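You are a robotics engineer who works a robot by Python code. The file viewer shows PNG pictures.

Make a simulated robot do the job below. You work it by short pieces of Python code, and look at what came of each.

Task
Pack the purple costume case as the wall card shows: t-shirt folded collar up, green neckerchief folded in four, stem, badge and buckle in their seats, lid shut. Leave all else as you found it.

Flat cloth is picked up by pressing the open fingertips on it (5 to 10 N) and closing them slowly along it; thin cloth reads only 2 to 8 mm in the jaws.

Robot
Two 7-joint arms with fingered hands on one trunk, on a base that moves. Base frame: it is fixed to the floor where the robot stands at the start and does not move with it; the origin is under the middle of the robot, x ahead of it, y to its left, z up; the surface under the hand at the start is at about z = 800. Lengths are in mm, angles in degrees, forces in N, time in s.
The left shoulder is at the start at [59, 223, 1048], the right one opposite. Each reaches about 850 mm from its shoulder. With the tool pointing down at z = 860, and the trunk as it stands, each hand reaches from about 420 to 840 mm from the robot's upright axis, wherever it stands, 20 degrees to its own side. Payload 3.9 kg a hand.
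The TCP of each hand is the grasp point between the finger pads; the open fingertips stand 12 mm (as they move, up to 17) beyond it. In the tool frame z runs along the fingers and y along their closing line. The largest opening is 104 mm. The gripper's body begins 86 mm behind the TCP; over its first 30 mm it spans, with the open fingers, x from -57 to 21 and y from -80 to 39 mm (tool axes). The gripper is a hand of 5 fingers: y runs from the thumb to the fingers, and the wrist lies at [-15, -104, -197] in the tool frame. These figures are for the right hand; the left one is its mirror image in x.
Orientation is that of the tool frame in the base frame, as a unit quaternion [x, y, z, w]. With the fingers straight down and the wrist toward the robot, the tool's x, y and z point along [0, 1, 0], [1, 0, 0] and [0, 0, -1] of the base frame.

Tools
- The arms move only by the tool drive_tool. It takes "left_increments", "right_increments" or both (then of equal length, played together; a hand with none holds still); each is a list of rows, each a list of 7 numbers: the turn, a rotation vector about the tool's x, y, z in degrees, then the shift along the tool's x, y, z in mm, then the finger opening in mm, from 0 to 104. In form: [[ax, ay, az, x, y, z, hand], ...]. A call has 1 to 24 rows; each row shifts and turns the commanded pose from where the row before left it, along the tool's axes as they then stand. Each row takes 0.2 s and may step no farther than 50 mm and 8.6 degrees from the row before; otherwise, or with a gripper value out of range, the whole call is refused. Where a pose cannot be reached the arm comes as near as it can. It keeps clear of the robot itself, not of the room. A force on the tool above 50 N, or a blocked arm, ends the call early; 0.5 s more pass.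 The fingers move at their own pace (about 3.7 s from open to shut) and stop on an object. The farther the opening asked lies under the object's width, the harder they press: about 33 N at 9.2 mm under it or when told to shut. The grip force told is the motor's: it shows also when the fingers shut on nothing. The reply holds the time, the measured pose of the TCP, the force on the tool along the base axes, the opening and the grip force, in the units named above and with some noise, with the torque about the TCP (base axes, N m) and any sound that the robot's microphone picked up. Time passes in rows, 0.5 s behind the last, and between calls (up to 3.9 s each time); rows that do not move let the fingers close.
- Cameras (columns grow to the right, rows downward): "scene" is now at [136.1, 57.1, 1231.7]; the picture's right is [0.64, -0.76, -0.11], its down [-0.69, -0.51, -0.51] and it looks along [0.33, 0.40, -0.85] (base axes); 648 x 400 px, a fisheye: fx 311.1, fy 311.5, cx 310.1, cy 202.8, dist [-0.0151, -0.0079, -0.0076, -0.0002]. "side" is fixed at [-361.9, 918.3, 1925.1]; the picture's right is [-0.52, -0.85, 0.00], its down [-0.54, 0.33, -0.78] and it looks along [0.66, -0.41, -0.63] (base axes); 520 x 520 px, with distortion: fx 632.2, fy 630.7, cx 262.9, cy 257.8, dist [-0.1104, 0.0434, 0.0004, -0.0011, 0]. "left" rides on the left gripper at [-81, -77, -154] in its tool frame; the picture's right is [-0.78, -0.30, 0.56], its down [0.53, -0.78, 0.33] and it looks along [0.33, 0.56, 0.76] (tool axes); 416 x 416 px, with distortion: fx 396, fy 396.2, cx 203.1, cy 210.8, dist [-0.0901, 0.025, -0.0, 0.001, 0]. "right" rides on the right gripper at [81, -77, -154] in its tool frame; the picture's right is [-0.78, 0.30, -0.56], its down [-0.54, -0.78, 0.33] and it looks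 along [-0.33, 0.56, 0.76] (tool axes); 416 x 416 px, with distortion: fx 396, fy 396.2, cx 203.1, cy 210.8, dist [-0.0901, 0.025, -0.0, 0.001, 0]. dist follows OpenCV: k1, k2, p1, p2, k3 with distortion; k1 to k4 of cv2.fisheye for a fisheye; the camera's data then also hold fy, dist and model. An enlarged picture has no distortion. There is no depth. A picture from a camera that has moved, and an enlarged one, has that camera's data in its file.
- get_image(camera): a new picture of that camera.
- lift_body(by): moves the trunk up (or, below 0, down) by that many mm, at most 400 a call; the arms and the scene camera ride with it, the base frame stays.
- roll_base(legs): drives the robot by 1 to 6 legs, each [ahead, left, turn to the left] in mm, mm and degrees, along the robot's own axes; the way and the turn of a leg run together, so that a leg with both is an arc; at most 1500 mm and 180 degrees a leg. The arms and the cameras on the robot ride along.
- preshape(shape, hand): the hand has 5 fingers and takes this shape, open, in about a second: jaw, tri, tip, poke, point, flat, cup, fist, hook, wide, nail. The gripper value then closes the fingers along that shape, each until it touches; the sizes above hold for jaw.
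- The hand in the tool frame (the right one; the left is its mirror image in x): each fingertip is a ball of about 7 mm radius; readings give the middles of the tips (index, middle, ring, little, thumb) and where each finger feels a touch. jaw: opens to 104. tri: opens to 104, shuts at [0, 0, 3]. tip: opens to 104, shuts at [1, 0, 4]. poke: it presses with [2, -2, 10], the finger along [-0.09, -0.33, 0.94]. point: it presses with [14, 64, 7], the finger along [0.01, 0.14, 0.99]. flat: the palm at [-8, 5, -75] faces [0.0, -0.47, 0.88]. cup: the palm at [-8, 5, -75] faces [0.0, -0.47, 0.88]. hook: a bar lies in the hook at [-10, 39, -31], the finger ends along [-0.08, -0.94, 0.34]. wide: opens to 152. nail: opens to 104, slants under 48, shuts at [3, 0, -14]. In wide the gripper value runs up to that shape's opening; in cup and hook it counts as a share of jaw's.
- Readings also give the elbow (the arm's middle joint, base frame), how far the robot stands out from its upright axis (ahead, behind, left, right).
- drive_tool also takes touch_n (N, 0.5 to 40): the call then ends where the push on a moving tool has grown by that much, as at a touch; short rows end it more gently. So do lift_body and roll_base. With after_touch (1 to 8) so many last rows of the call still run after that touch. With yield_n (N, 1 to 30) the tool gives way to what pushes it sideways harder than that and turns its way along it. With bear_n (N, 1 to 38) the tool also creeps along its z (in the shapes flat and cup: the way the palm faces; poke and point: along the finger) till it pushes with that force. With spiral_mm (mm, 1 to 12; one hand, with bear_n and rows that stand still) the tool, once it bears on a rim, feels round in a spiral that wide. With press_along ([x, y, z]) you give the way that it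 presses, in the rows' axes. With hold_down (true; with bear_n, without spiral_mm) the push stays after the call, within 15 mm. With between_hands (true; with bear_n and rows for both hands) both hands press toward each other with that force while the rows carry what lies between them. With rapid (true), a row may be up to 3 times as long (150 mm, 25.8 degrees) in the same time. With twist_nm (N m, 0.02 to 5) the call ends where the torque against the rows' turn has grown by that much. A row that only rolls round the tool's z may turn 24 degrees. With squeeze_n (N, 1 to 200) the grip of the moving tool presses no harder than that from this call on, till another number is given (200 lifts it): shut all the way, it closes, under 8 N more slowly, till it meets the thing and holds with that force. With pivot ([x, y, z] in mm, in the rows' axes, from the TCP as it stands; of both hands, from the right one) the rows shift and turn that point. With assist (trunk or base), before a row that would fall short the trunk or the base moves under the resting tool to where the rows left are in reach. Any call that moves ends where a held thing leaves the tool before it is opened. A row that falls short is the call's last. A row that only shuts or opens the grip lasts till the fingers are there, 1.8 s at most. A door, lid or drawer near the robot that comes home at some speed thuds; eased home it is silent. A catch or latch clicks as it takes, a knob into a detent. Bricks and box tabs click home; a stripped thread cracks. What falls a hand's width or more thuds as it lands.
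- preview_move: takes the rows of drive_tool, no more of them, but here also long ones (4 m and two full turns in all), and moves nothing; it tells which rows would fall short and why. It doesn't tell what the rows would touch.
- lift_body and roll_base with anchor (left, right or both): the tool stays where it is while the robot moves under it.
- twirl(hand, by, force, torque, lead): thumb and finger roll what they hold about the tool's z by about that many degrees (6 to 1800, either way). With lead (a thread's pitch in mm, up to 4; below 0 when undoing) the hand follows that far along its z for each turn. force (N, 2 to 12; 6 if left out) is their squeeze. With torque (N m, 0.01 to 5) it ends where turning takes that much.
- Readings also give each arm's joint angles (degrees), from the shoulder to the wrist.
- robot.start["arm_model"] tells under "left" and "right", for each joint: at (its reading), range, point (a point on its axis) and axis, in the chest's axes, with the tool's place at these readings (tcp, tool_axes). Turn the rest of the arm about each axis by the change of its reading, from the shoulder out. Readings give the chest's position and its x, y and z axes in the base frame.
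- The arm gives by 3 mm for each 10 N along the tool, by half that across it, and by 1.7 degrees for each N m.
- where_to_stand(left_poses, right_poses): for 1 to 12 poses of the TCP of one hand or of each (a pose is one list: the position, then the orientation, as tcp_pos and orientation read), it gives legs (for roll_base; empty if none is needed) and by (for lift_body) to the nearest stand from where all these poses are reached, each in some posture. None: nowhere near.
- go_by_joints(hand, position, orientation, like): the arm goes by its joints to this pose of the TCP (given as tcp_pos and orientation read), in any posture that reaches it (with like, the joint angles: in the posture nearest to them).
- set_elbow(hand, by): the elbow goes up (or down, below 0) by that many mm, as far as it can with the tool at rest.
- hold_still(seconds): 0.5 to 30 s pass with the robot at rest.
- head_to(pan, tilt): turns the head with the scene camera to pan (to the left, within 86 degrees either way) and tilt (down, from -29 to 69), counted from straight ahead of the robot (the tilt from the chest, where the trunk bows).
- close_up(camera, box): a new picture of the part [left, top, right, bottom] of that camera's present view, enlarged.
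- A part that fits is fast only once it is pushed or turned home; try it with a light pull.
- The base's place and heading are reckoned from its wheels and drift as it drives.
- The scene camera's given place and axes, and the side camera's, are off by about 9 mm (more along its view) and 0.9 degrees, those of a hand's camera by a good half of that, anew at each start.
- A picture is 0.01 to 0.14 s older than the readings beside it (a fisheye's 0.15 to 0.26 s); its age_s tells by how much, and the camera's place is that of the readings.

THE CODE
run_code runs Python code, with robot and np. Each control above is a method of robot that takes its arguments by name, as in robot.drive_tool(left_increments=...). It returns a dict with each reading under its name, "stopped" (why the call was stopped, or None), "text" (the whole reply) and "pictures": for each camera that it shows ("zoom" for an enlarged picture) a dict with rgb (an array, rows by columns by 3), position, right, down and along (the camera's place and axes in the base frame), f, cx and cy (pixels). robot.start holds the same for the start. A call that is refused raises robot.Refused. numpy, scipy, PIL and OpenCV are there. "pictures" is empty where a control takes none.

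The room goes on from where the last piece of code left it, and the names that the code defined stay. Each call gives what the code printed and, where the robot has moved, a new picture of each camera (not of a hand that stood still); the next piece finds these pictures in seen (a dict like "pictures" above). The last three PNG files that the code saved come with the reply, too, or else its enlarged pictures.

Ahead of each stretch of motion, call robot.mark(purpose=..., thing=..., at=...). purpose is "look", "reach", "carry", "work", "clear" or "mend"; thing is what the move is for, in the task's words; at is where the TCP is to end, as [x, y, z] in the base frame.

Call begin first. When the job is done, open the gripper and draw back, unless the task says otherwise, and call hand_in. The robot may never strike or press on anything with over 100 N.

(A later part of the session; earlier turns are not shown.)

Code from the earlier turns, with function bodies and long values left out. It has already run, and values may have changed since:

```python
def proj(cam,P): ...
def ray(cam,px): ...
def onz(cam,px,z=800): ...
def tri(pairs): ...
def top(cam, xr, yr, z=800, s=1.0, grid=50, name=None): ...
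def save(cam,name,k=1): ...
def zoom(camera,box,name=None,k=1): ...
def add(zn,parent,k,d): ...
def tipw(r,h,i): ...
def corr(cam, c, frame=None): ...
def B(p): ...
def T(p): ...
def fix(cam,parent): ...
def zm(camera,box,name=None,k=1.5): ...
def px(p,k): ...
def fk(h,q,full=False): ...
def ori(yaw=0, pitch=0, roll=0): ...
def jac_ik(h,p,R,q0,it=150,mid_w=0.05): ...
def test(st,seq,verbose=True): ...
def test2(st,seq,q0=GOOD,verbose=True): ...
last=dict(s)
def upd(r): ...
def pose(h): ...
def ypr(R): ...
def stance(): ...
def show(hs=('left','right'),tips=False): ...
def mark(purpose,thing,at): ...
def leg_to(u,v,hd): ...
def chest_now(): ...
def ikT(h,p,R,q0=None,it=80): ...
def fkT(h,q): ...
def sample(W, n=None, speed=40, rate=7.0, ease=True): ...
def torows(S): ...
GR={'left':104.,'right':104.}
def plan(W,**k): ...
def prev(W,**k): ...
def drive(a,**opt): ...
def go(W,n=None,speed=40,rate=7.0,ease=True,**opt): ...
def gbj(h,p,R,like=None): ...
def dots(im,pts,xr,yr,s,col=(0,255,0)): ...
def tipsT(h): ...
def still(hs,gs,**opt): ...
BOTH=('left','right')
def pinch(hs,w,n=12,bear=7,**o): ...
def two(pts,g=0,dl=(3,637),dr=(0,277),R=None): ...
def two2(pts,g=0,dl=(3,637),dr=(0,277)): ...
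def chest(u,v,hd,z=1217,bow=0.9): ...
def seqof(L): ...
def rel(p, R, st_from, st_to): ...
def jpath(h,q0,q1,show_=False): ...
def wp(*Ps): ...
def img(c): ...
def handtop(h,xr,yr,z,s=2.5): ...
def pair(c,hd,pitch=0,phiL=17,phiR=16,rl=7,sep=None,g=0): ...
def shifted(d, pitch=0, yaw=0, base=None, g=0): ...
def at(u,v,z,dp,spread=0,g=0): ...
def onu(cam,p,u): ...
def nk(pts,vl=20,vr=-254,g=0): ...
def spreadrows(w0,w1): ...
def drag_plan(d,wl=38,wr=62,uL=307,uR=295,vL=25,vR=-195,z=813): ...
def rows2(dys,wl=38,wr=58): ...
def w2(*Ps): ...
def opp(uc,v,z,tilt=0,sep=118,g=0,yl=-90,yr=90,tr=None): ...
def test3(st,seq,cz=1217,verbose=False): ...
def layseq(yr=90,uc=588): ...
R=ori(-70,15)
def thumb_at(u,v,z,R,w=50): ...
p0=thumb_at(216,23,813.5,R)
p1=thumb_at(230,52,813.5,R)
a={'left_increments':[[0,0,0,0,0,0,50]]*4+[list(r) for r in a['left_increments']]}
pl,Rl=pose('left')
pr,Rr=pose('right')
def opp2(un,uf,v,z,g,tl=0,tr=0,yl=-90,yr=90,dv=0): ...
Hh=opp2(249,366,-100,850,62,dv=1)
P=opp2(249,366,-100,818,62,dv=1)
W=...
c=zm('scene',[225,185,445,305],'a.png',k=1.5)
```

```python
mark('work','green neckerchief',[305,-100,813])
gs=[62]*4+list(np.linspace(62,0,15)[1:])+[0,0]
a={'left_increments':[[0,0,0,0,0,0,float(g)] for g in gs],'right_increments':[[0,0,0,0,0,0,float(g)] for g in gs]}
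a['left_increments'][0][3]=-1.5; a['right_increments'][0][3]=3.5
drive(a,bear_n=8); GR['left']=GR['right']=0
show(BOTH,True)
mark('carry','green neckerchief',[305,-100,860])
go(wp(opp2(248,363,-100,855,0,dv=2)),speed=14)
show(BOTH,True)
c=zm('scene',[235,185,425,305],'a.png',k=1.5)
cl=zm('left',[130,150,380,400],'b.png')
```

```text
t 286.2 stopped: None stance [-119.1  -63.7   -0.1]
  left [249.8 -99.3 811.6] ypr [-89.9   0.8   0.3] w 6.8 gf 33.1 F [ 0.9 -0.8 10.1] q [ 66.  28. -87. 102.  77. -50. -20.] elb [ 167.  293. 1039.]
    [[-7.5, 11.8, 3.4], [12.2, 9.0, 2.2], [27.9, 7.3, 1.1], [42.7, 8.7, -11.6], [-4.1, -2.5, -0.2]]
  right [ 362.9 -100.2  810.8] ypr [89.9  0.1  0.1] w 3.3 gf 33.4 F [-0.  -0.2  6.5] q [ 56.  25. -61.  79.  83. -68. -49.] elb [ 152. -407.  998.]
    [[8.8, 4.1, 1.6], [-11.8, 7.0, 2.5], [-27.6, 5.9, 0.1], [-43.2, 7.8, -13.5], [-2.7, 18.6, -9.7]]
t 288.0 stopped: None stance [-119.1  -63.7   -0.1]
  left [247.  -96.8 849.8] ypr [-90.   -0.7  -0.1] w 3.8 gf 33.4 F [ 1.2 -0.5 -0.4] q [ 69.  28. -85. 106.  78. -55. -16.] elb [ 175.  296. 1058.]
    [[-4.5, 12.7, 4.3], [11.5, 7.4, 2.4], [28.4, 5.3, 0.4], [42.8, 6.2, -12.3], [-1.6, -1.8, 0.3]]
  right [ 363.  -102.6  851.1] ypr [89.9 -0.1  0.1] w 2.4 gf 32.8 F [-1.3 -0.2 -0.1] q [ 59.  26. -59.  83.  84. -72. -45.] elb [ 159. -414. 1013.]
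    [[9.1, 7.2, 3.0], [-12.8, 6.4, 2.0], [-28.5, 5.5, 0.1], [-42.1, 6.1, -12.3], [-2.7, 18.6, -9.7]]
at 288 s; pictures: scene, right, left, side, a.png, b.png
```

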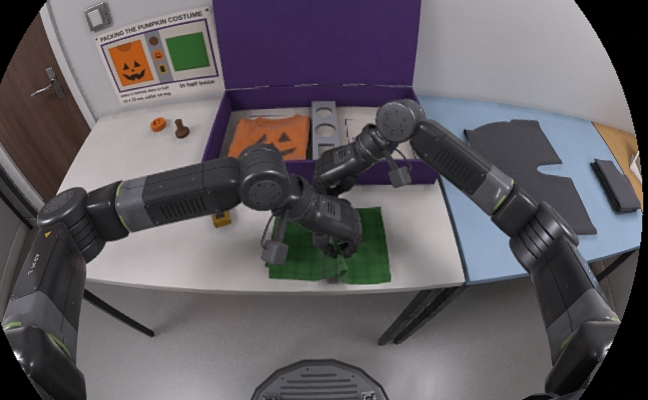

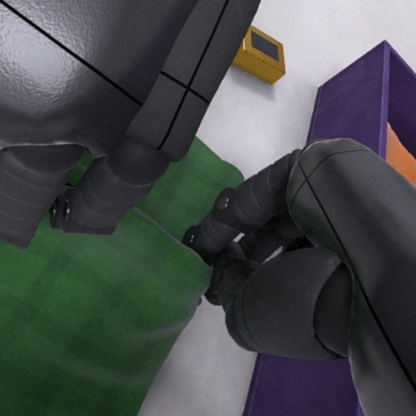

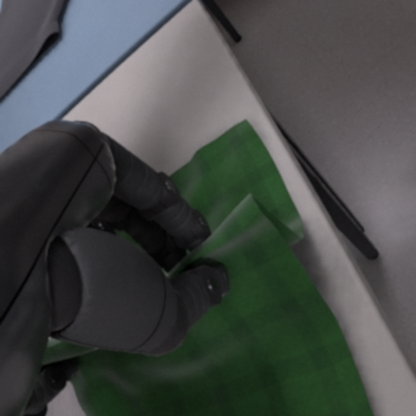

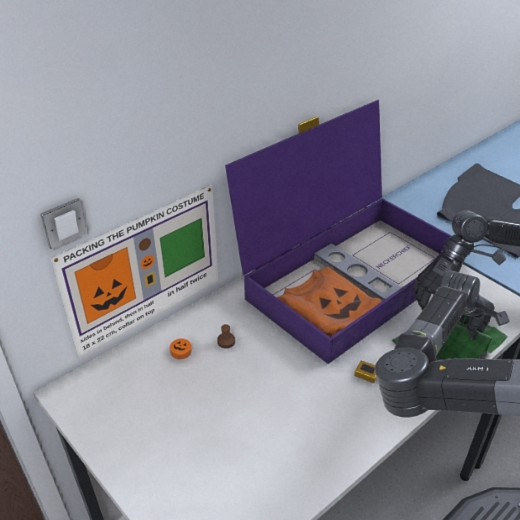

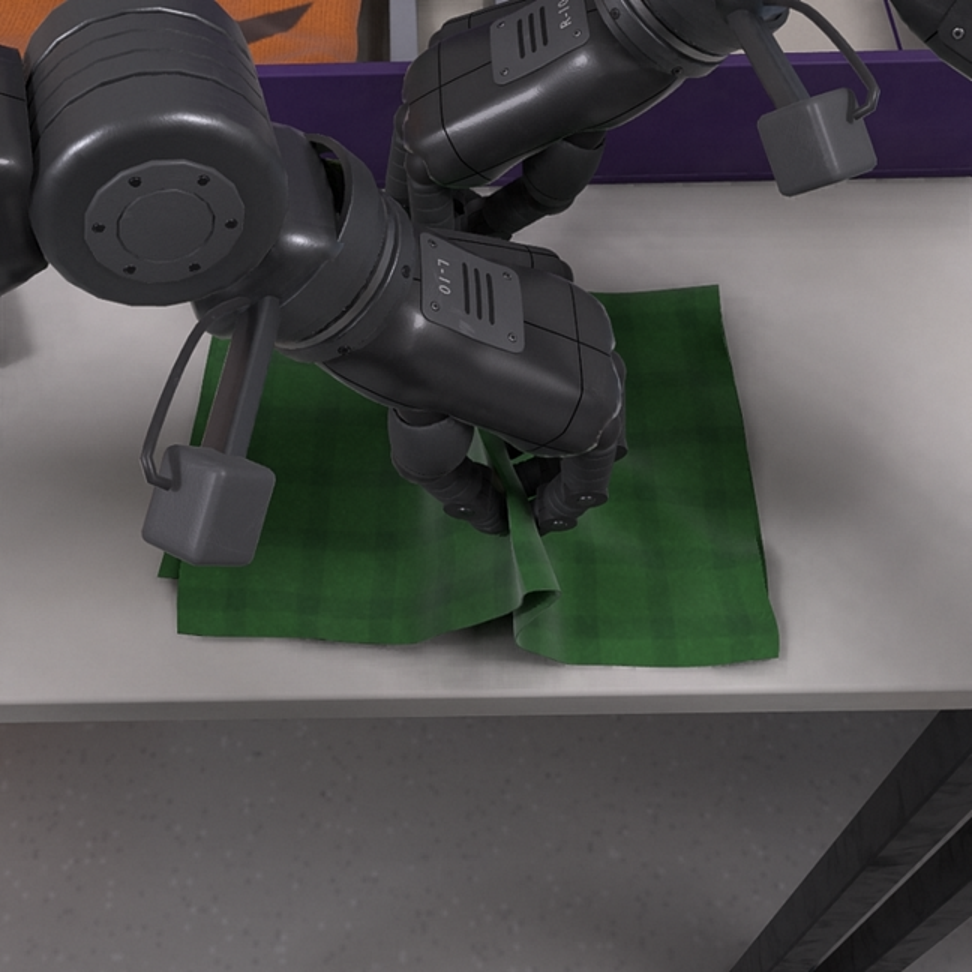

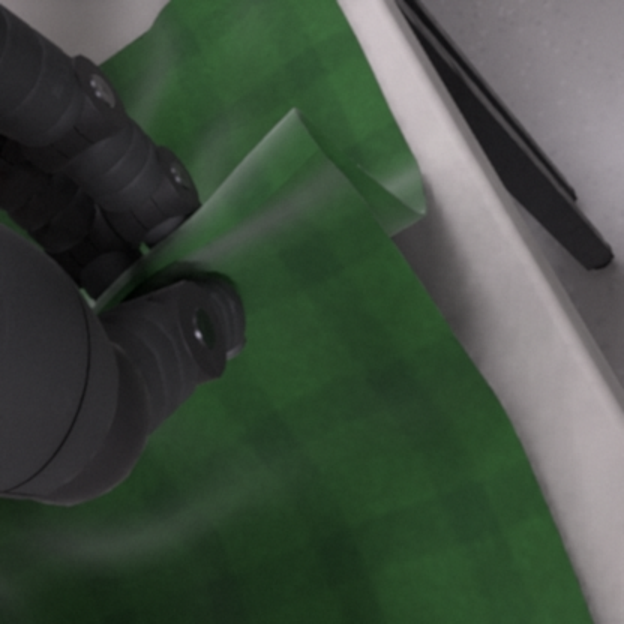

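```python
t=top(c,(170,420),(-320,120),z=803,s=2.4,grid=50,name='a.png')
cr=zm('right',[90,130,310,350],'b.png')
cs=zm('side',[375,285,520,400],'c.png')
```

```text
at 288 s; pictures: a.png, b.png, c.png
```

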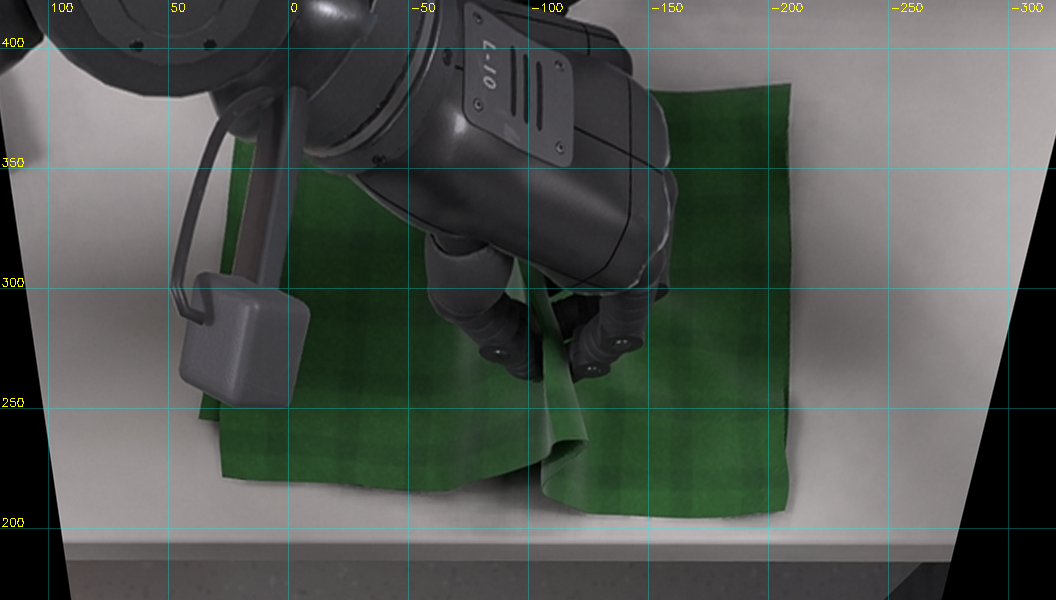

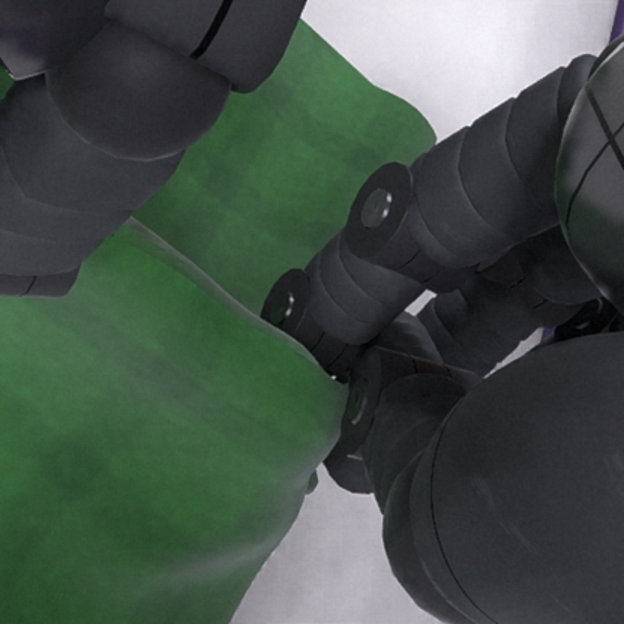

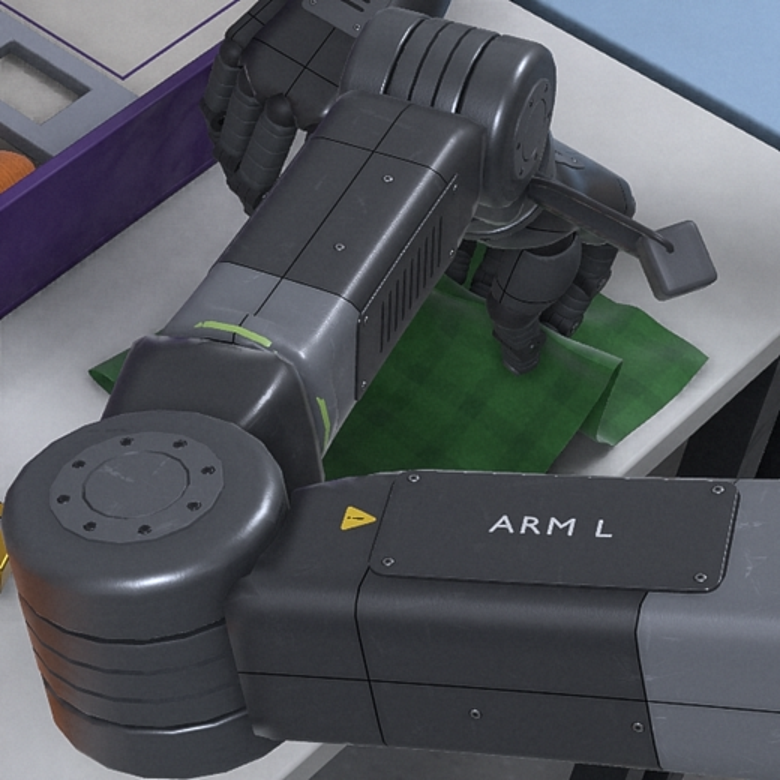

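```python
cl=zm('left',[0,300,130,416],'a.png')
cr=zm('right',[150,210,270,330],'b.png')
print(tipsT('right')); print(last.get('right_touch'),last.get('left_touch'))
print(last['text'])
```

```text
[[353.9 -95.4 848.1]
 [375.8 -96.2 849.1]
 [391.5 -97.2 850.9]
 [405.1 -96.6 863.3]
 [365.8 -84.  860.8]]
[[10.3, 10.5, 11.2], None, None, None, None] None
time_s: 288.0
left_tcp_pos: [260.0, -52.4, 849.8]
left_orientation: [0.996, 0.087, -0.001, -0.006]
left_contact_force: [1.3, -0.3, -0.4]
left_ft_torque: [0.02, 0.04, -0.04]
left_grip_width: 3.8
left_gripper_force: 33.4
left_shape: jaw
left_fingertips: [[-4.5, 12.7, 4.3], [11.5, 7.4, 2.4], [28.4, 5.3, 0.4], [42.8, 6.2, -12.3], [-1.6, -1.8, 0.3]]
left_joint angles: [69.4, 28.0, -85.1, 106.1, 78.2, -54.6, -15.8]
left_elbow: [121.0, 322.0, 1058.0]
right_tcp_pos: [375.3, -38.0, 851.1]
right_orientation: [-0.086, 0.996, -0.001, -0.001]
right_contact_force: [-1.3, -0.4, -0.1]
right_ft_torque: [0.06, -0.07, -0.02]
right_grip_width: 2.4
right_gripper_force: 32.8
right_shape: jaw
right_fingertips: [[9.1, 7.2, 3.0], [-12.8, 6.4, 2.0], [-28.5, 5.5, 0.1], [-42.1, 6.1, -12.3], [-2.7, 18.6, -9.7]]
right_joint angles: [58.6, 25.8, -59.3, 83.3, 83.7, -72.1, -45.2]
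right_elbow: [228.0, -380.0, 1013.0]
left joints allow a turn about the tool's z of: [90.0, -160.0]
right joints allow a turn about the tool's z of: [100.0, -130.0]
trunk travel left (down, up): [-288.0, 103.0]
robot x, y, heading: [-106.2, -83.4, 9.9]
stands out: [550.0, 370.0, 420.0, 430.0]
chest position: [-124.6, -87.2, 1173.4]
chest axes: [[0.9835, 0.1762, -0.0417], [-0.1764, 0.9843, 0.0001], [0.0411, 0.0073, 0.9991]]
head pan, tilt: [-0.1, 51.9]
at 288 s; pictures: a.png, b.png
```

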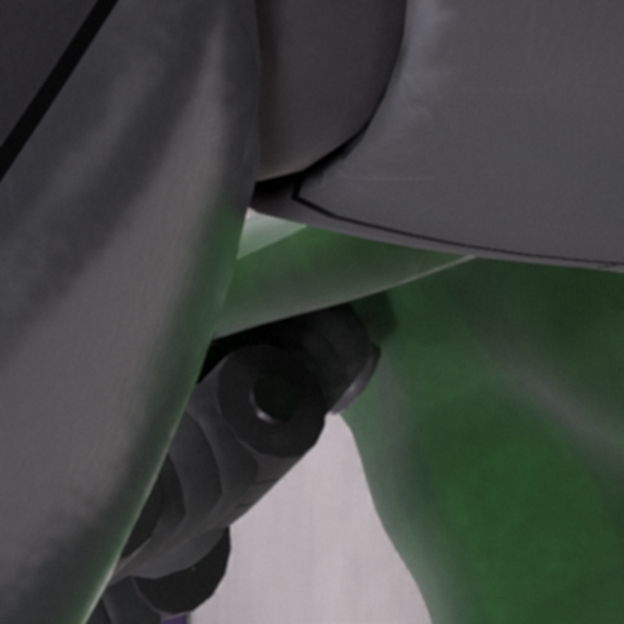

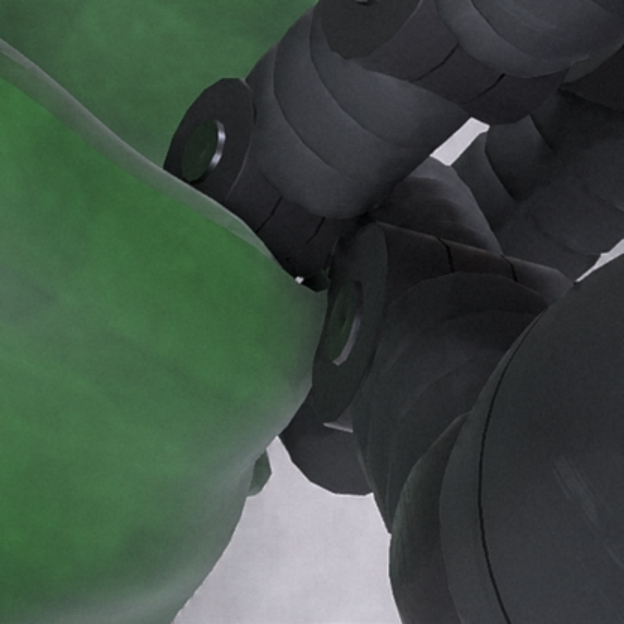

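```python
mark('carry','green neckerchief',[305,-100,910])
go(wp(opp2(248,363,-100,910,0,dv=2)),speed=14)
show(BOTH,True)
c=zm('scene',[235,185,425,305],'a.png',k=1.5)
cr=zm('right',[0,130,286,416],'b.png')
cs=zm('side',[375,285,520,400],'c.png')
```

```text
t 290.7 stopped: None stance [-119.1  -63.7   -0.1]
  left [246.7 -97.4 909.8] ypr [-90.    0.1  -0.1] w 3.8 gf 33.6 F [ 0.9 -0.9 -0.4] q [ 74.  29. -81. 110.  83. -59. -13.] elb [ 183.  300. 1084.]
    [[-4.5, 12.7, 4.3], [11.5, 7.4, 2.4], [28.4, 5.3, 0.4], [42.8, 6.2, -12.3], [-1.6, -1.8, 0.3]]
  right [ 362.7 -102.2  909.8] ypr [89.9 -0.1  0.1] w 2.4 gf 33.1 F [-1.3 -0.4 -0.2] q [ 63.  26. -57.  87.  86. -77. -40.] elb [ 170. -416. 1036.]
    [[9.1, 7.2, 3.0], [-12.8, 6.4, 2.0], [-28.5, 5.5, 0.1], [-42.1, 6.1, -12.3], [-2.7, 18.6, -9.7]]
at 291 s; pictures: scene, right, left, side, a.png, b.png, c.png
```

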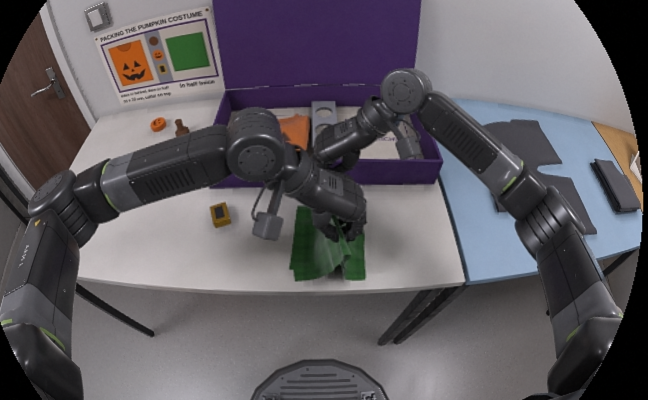

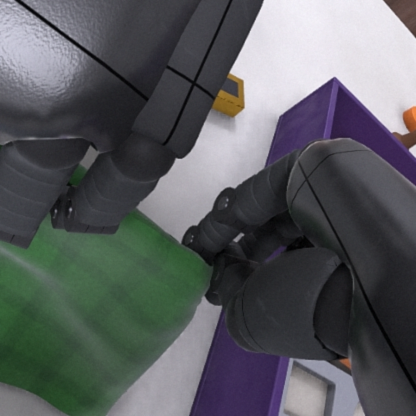

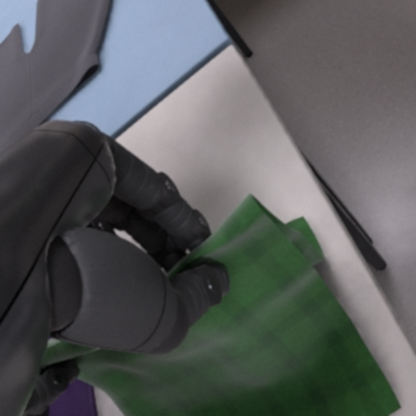

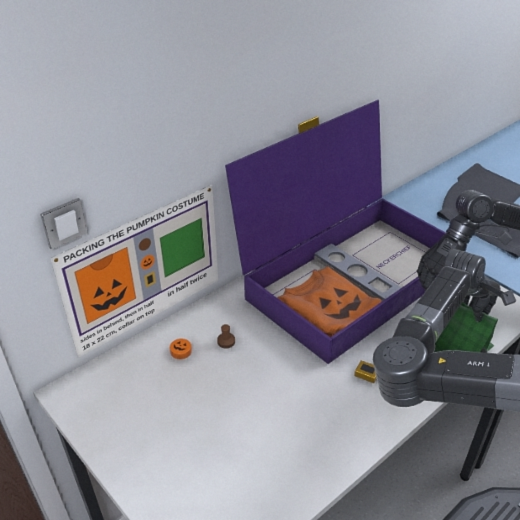

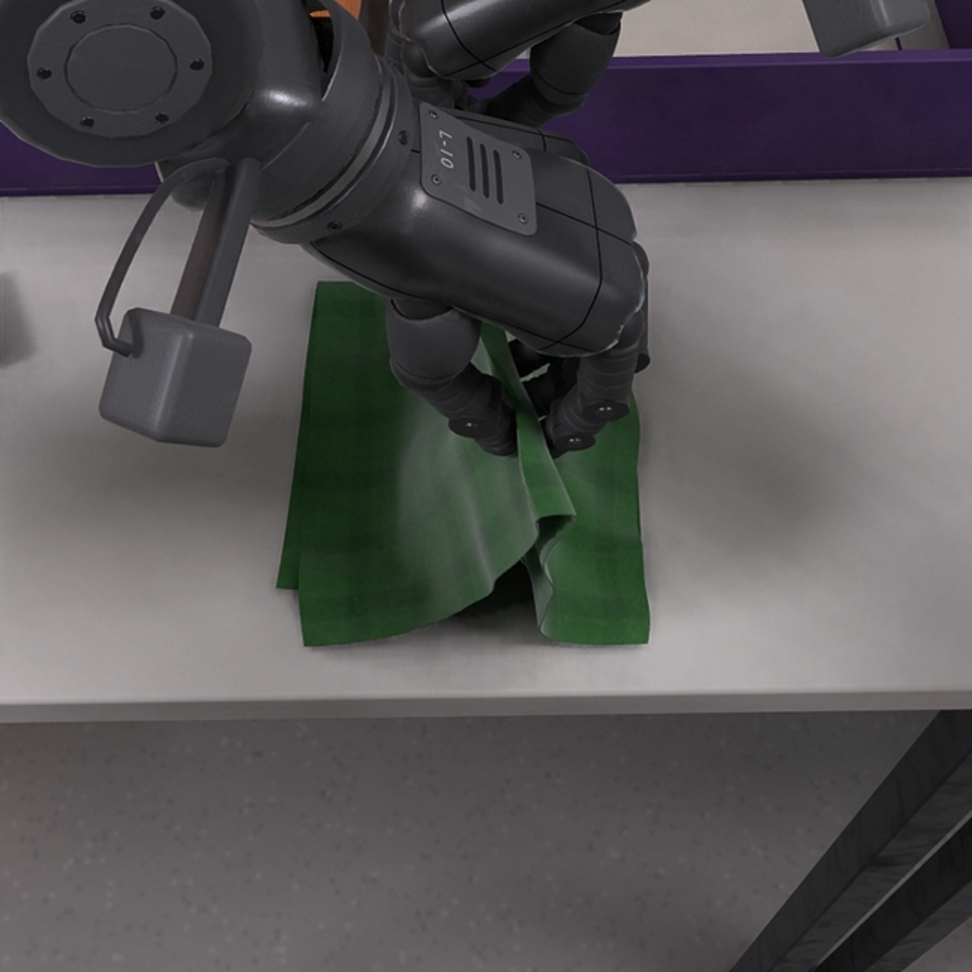

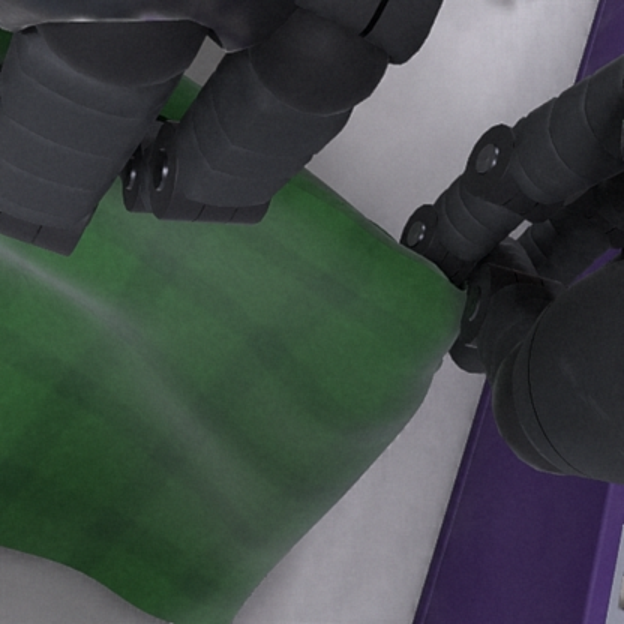

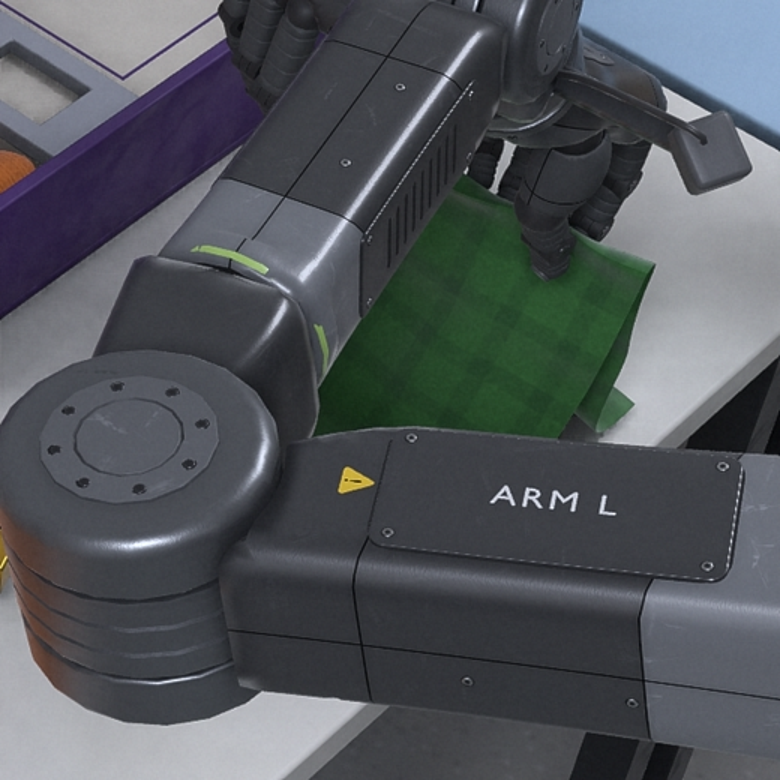

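```python
du=154
def L(v,z,tl,tr,du=0,un=535,sep=115,g=0,yr=90): return opp2(un-du,un+sep-du,v,z,g,tl,tr,yr=yr,dv=2)
seq=[opp2(248,363,-100,1000,0,8,0,dv=2),opp2(275,390,-150,1075,0,18,0,dv=2),L(-290,1075,22,0,du)]
print(prev(wp(*seq))['text'][:60])
print(test3((35,-65,0),w2(L(-290,1075,22,0),L(-315,975,22,0),L(-240,900,22,8),L(-175,828,22,15)),1173,True)[0])
```

```text
12 rows: every row is in reach
left fingertips at the last pose, as now bent (base frame): [[423.0, -232.0, 1077.0], [438.0, -224.0, 1076.0], [453.0, -218.0, 1077.0], [467.0, -213.0, 1089.0], [422.0, -217.0, 1075.0]]
right fingertips at the last pose, as now bent (base frame): [[529.0, -195.0, 1073.0], [551.0, -191.0, 1074.0], [566.0, -190.0, 1076.0], [580.0, -186.0, 1089.0], [539.0, -181.0, 1086.0]]
every row is in reach
left fingertips at the last pose, as n
left [ 535. -288. 1075.] [ 81.  -5. -57.  61.  94. -62. -35.] err 0 0 margin 18 elbow [ 380.  111. 1114.]
left [ 535. -313.  975.] [ 75.  -7. -66.  56.  97. -52. -44.] err 0 0 margin 16 elbow [ 369.   97. 1077.]
left [ 535. -238.  900.] [ 65.   4. -65.  65.  96. -52. -51.] err 0 0 margin 27 elbow [ 352.  162. 1023.]
left [ 535. -173.  828.] [ 55.  10. -60.  65.  97. -54. -62.] err 0 0 margin 33 elbow [323. 198. 980.]
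right [ 650. -292. 1075.] [  97.   21.  -64.   27.  104. -100.  -78.] err 0 0 margin 15 elbow [ 371. -394. 1200.]
right [ 650. -317.  975.] [ 88.  26. -67.  30. 107. -93. -84.] err 0 0 margin 22 elbow [ 363. -416. 1149.]
right [ 650. -242.  900.] [ 82.  20. -71.  38. 100. -82. -75.] err 0 0 margin 33 elbow [ 369. -385. 1114.]
right [ 650. -177.  828.] [ 78.   7. -74.  28.  92. -76. -74.] err 0 0 margin 26 elbow [ 378. -313. 1089.]
14.66937567859277
at 291 s; pictures: scene, side
```

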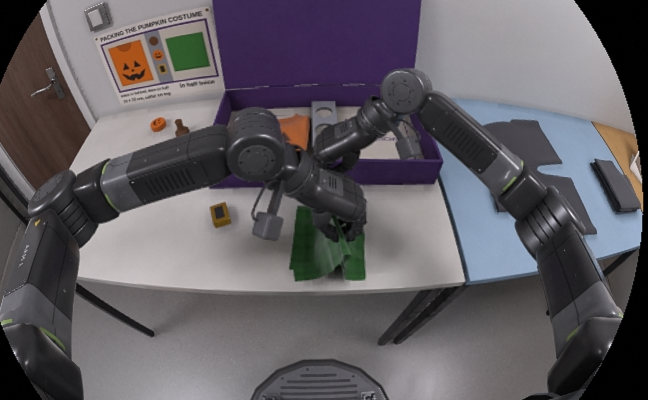

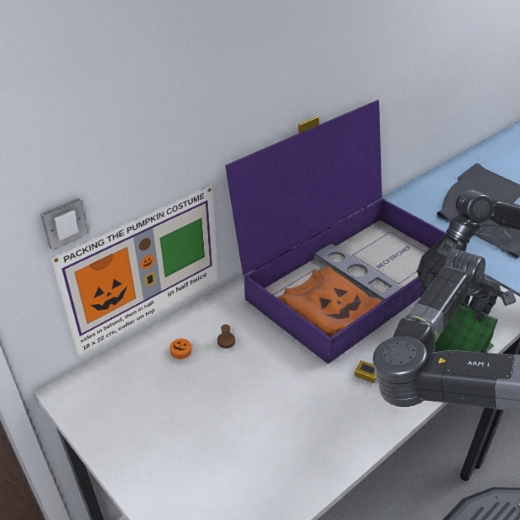

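```python
mark('carry','green neckerchief',[592,-290,1075])
go(wp(*seq),speed=24)
show(BOTH)
upd(robot.roll_base(legs=[leg_to(35,-65,0)]))
show(BOTH); print(last['stands out'])
```

```text
t 295.6 stopped: None stance [-119.1  -63.7   -0.1]
  left [ 380.6 -288.8 1074.9] ypr [-90.3  21.6   0.1] w 3.4 gf 33.0 F [ 1.  -0.4  0.2] q [ 86.  -3. -68.  59. 105. -56. -37.] elb [ 225.  122. 1144.]
  right [ 496.9 -290.8 1075.7] ypr [90.2 -0.1 -0.2] w 2.2 gf 33.6 F [-1.2 -0.4 -0.1] q [  95.   19.  -51.   23.   92. -103.  -80.] elb [ 215. -377. 1199.]
t 297.9 stopped: None stance [ 32.9 -65.5   0.1]
  left [ 533.5 -290.7 1075.2] ypr [-90.6  21.6   0.1] w 3.4 gf 32.8 F [ 1.1 -0.5  0. ] q [ 86.  -3. -68.  59. 105. -56. -37.] elb [ 379.  121. 1144.]
  right [ 649.4 -292.6 1076.5] ypr [90.  -0.  -0.2] w 2.2 gf 33.3 F [-1.3  0.1  0.2] q [  95.   19.  -51.   24.   92. -103.  -80.] elb [ 368. -380. 1198.]
[680.0, 370.0, 280.0, 400.0]
at 298 s; pictures: scene, right, left, side
```

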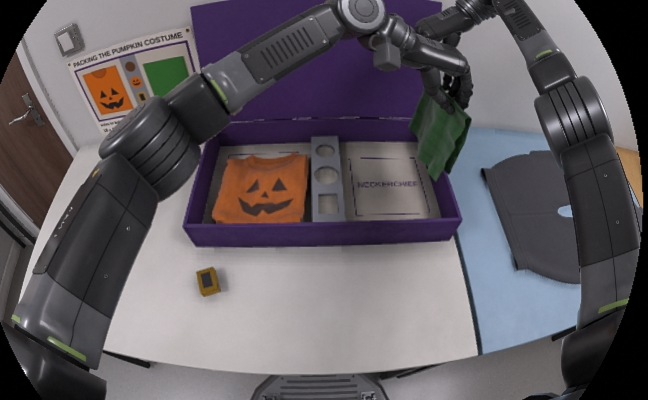

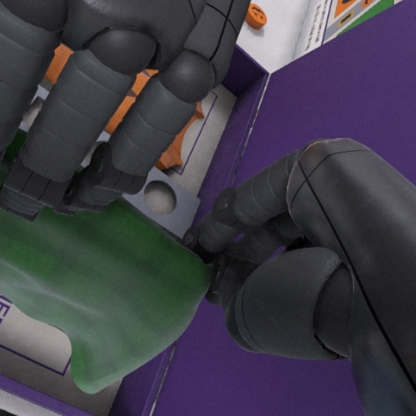

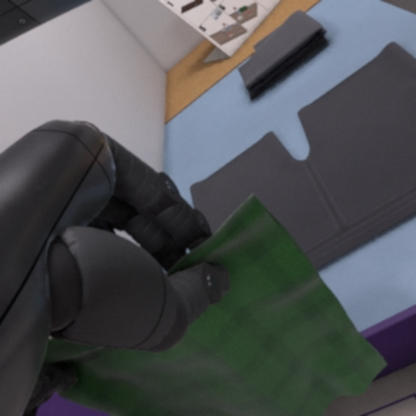

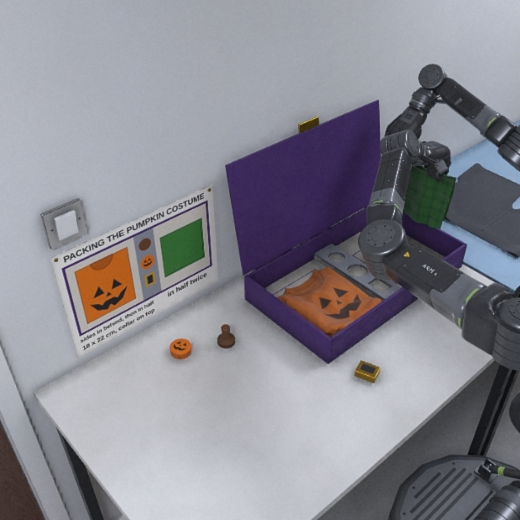

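```python
c=zm('scene',[380,70,500,190],'a.png',k=1.4)
cs=zm('side',[385,140,485,240],'b.png',k=1.6)
c3=zm('scene',[290,115,470,250],None,k=1)
t=top(c3,(430,760),(-370,-40),z=813,s=2.6,grid=50,name='c.png')
```

```text
at 299 s; pictures: a.png, b.png, c.png
```

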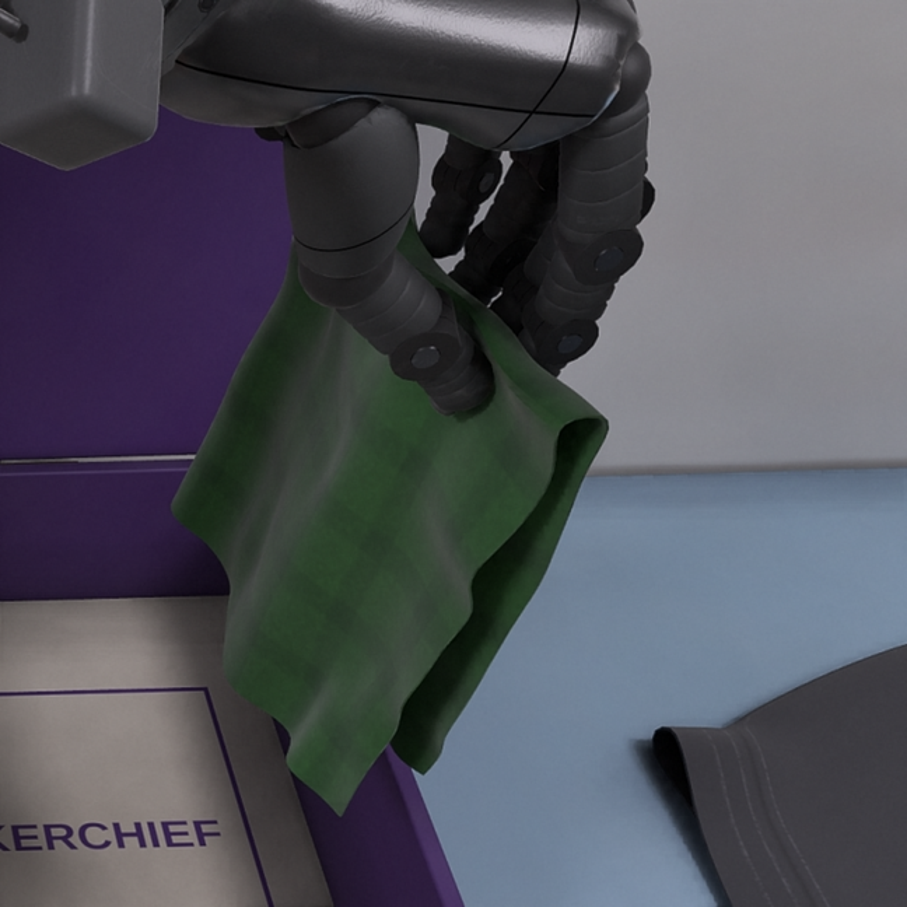

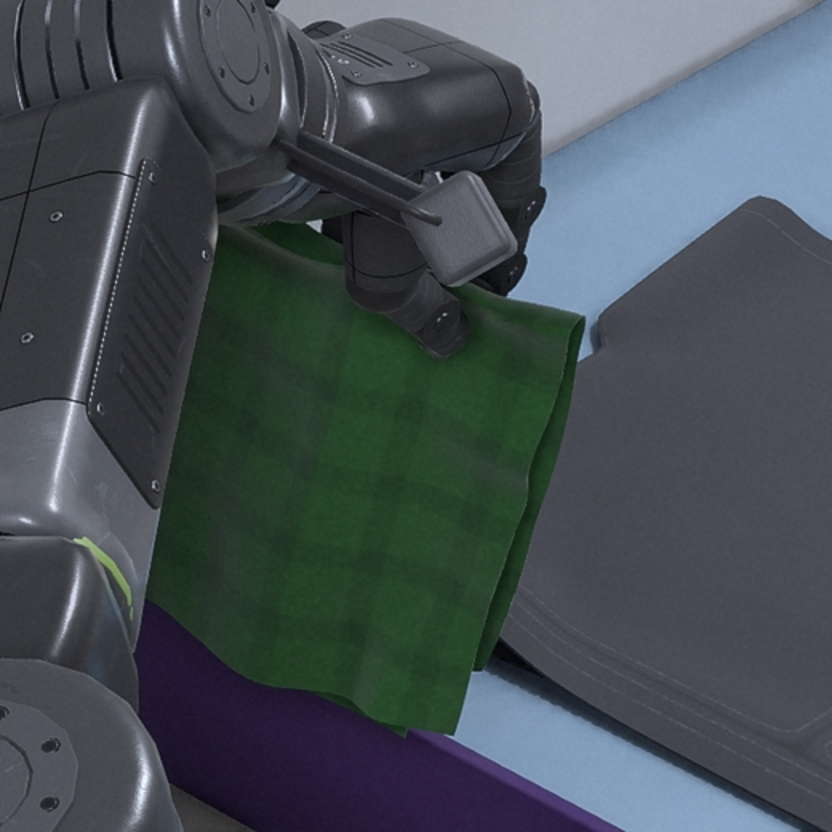

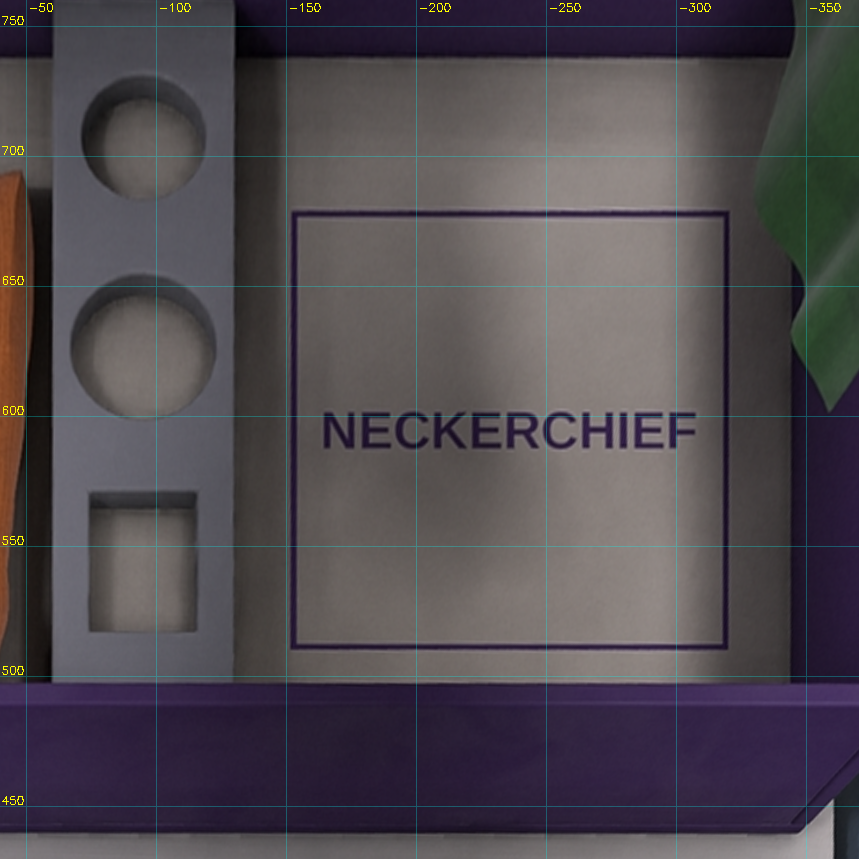

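```python
for n,a,b in [('nearL',(342,816),(455,735)),('nearR',(424,773),(484,668)),('ridge',(607,425),(584,318))]:
    print(n,tri([(c,px(a,1.4)),(cs,px(b,1.6))]))
print('farL',onu(c,px((172,510),1.4),665))
cr=zm('right',[0,216,200,416],None,k=1)
print('farR', onu(cr,(88/200*cr['rgb'].shape[1],178/200*cr['rgb'].shape[0]),665))
```

```text
nearL (array([ 502.4, -295.7,  930.3]), [0.9, 0.9])
nearR (array([ 511.3, -321.3,  940.4]), [0.8, 0.8])
ridge (array([ 497.2, -310.3, 1086.5]), [0.3, 0.3])
farL [ 665.  -275.4  924.6]
farR [ 665.  -345.5  945.3]
at 299 s; pictures: 332_zoom.png
```

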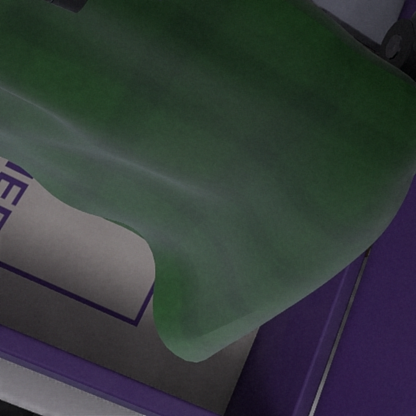

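```python
pts=[(-282,1035,0),(-285,1007,0),(-314,972,0),(-315,962,0),(-294,949,2),(-269,929,5),(-235,895,9),(-200,860,13),(-173,835,15)]
seq=[L(v,z,22,tr,un=537) for v,z,tr in pts]
print(prev(wp(*seq))['text'][:300])
```

```text
10 rows: every row is in reach
left fingertips at the last pose, as now bent (base frame): [[557.0, -89.0, 836.0], [572.0, -81.0, 835.0], [587.0, -74.0, 836.0], [602.0, -69.0, 848.0], [556.0, -75.0, 833.0]]
right fingertips at the last pose, as now bent (base frame): [[663.0, -55.0, 830.0], [685.0, -51.0, 831.0], [700.0, -50.0, 833.0], [713.0, -42.0, 846.0], [672.0, -38.0, 839.0]]
every row is in reach
left fingertips at the last pose, as now bent (base frame): [[557.0, -89.0, 836.0], [572.0, -81.0, 835.0], [587.0, -74.0, 836.0], [602.0, -69.0, 848.0], [556.0, -75.0, 833.0]]
right fingertips at the last pose, as now bent (base frame): [[663.0, -55.0, 830.0], [685.0, -51.0, 83
at 299 s; pictures: scene, side
```

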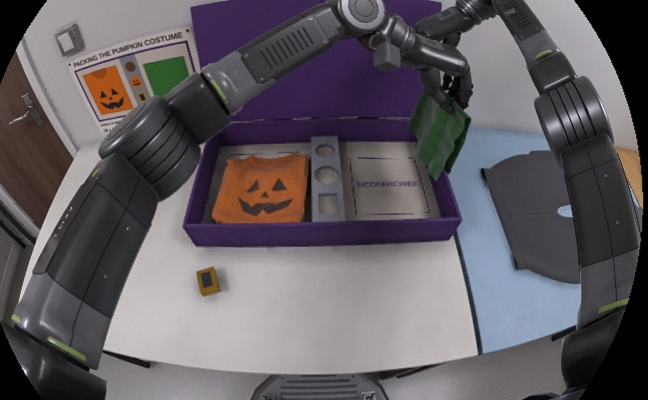

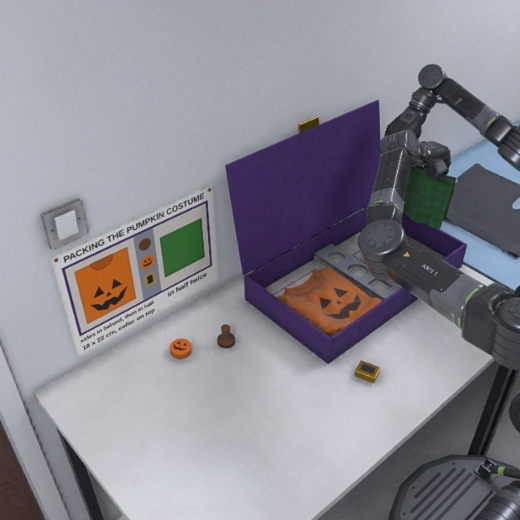

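```python
mark('carry','green neckerchief',[594,-173,835])
go(wp(*seq[:6]),speed=15)
show(BOTH)
c=zm('scene',[330,90,480,240],'a.png',k=1.4)
cr=zm('right',[0,150,266,416],'b.png')
```

```text
t 302.9 stopped: None stance [ 32.8 -65.5   0.1]
  left [ 537.  -267.2  928.9] ypr [-90.   22.1   0. ] w 3.4 gf 32.6 F [ 0.9 -0.6  0.2] q [ 77.   2. -82.  60. 116. -42. -52.] elb [ 372.  151. 1089.]
  right [ 652.5 -271.1  928.9] ypr [90.  -5.2  0.2] w 2.2 gf 32.5 F [-1.3 -0.1  0.2] q [ 80.  19. -52.  32.  87. -92. -80.] elb [ 364. -379. 1115.]
at 303 s; pictures: scene, right, left, side, a.png, b.png
```

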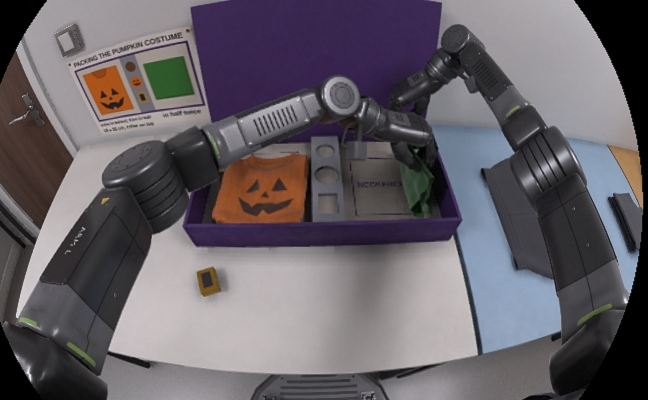

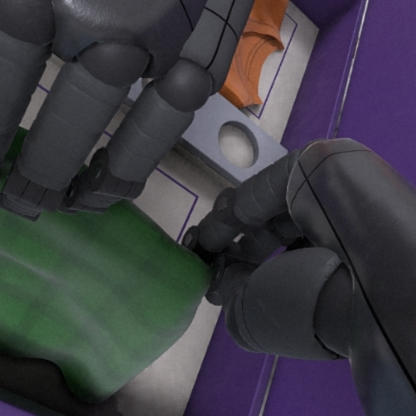

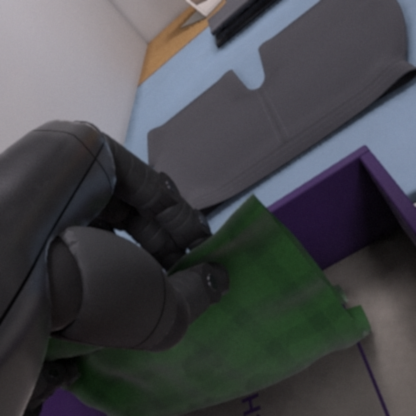

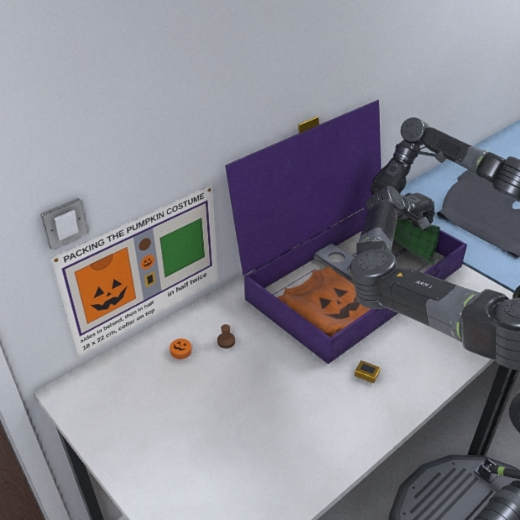

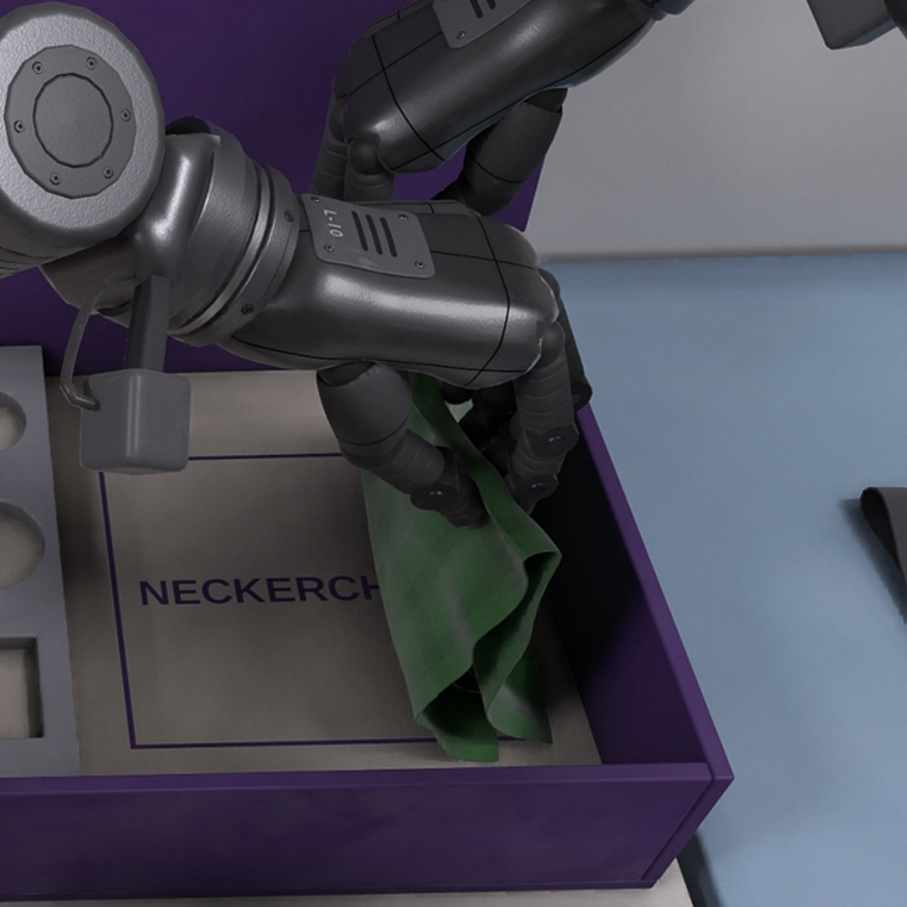

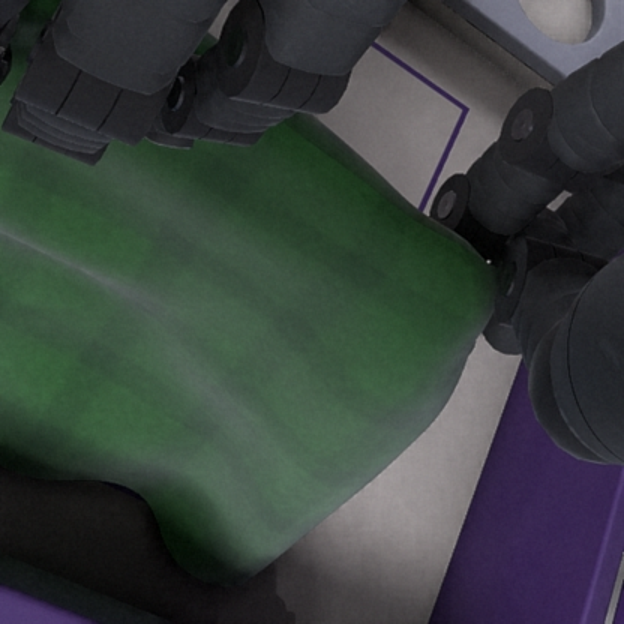

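```python
seq2=[L(v,z,22,tr,un=538) for v,z,tr in [(-232,897,9),(-196,862,13),(-168,836,16)]]
mark('carry','green neckerchief',[595,-168,836])
go(wp(*seq2),speed=16)
show(BOTH,True)
c=zm('scene',[300,100,470,245],'a.png',k=1.4)
cr=zm('right',[0,130,286,416],'b.png')
cl=zm('left',[100,130,386,416],'c.png')
```

```text
t 306.6 stopped: None stance [ 32.8 -65.5   0.1]
  left [ 538.3 -165.8  835.6] ypr [-90.1  22.2   0. ] w 3.4 gf 33.3 F [ 1.1 -0.9  0. ] q [ 65.  14. -79.  65. 118. -44. -67.] elb [ 344.  221. 1030.]
    [[-4.5, 12.7, 4.3], [11.5, 7.4, 2.4], [28.4, 5.3, 0.4], [42.8, 6.2, -12.3], [-3.4, 0.0, 0.6]]
  right [ 654.  -170.2  835.7] ypr [ 89.9 -15.8  -0.5] w 2.2 gf 32.8 F [-0.8  0.   0.4] q [ 76.   3. -59.  23.  76. -80. -76.] elb [ 372. -288. 1089.]
    [[9.2, 5.8, 2.7], [-12.8, 6.4, 2.0], [-28.5, 5.5, 0.1], [-42.1, 6.1, -12.3], [-2.7, 18.6, -9.7]]
at 307 s; pictures: scene, right, left, side, a.png, b.png, c.png
```

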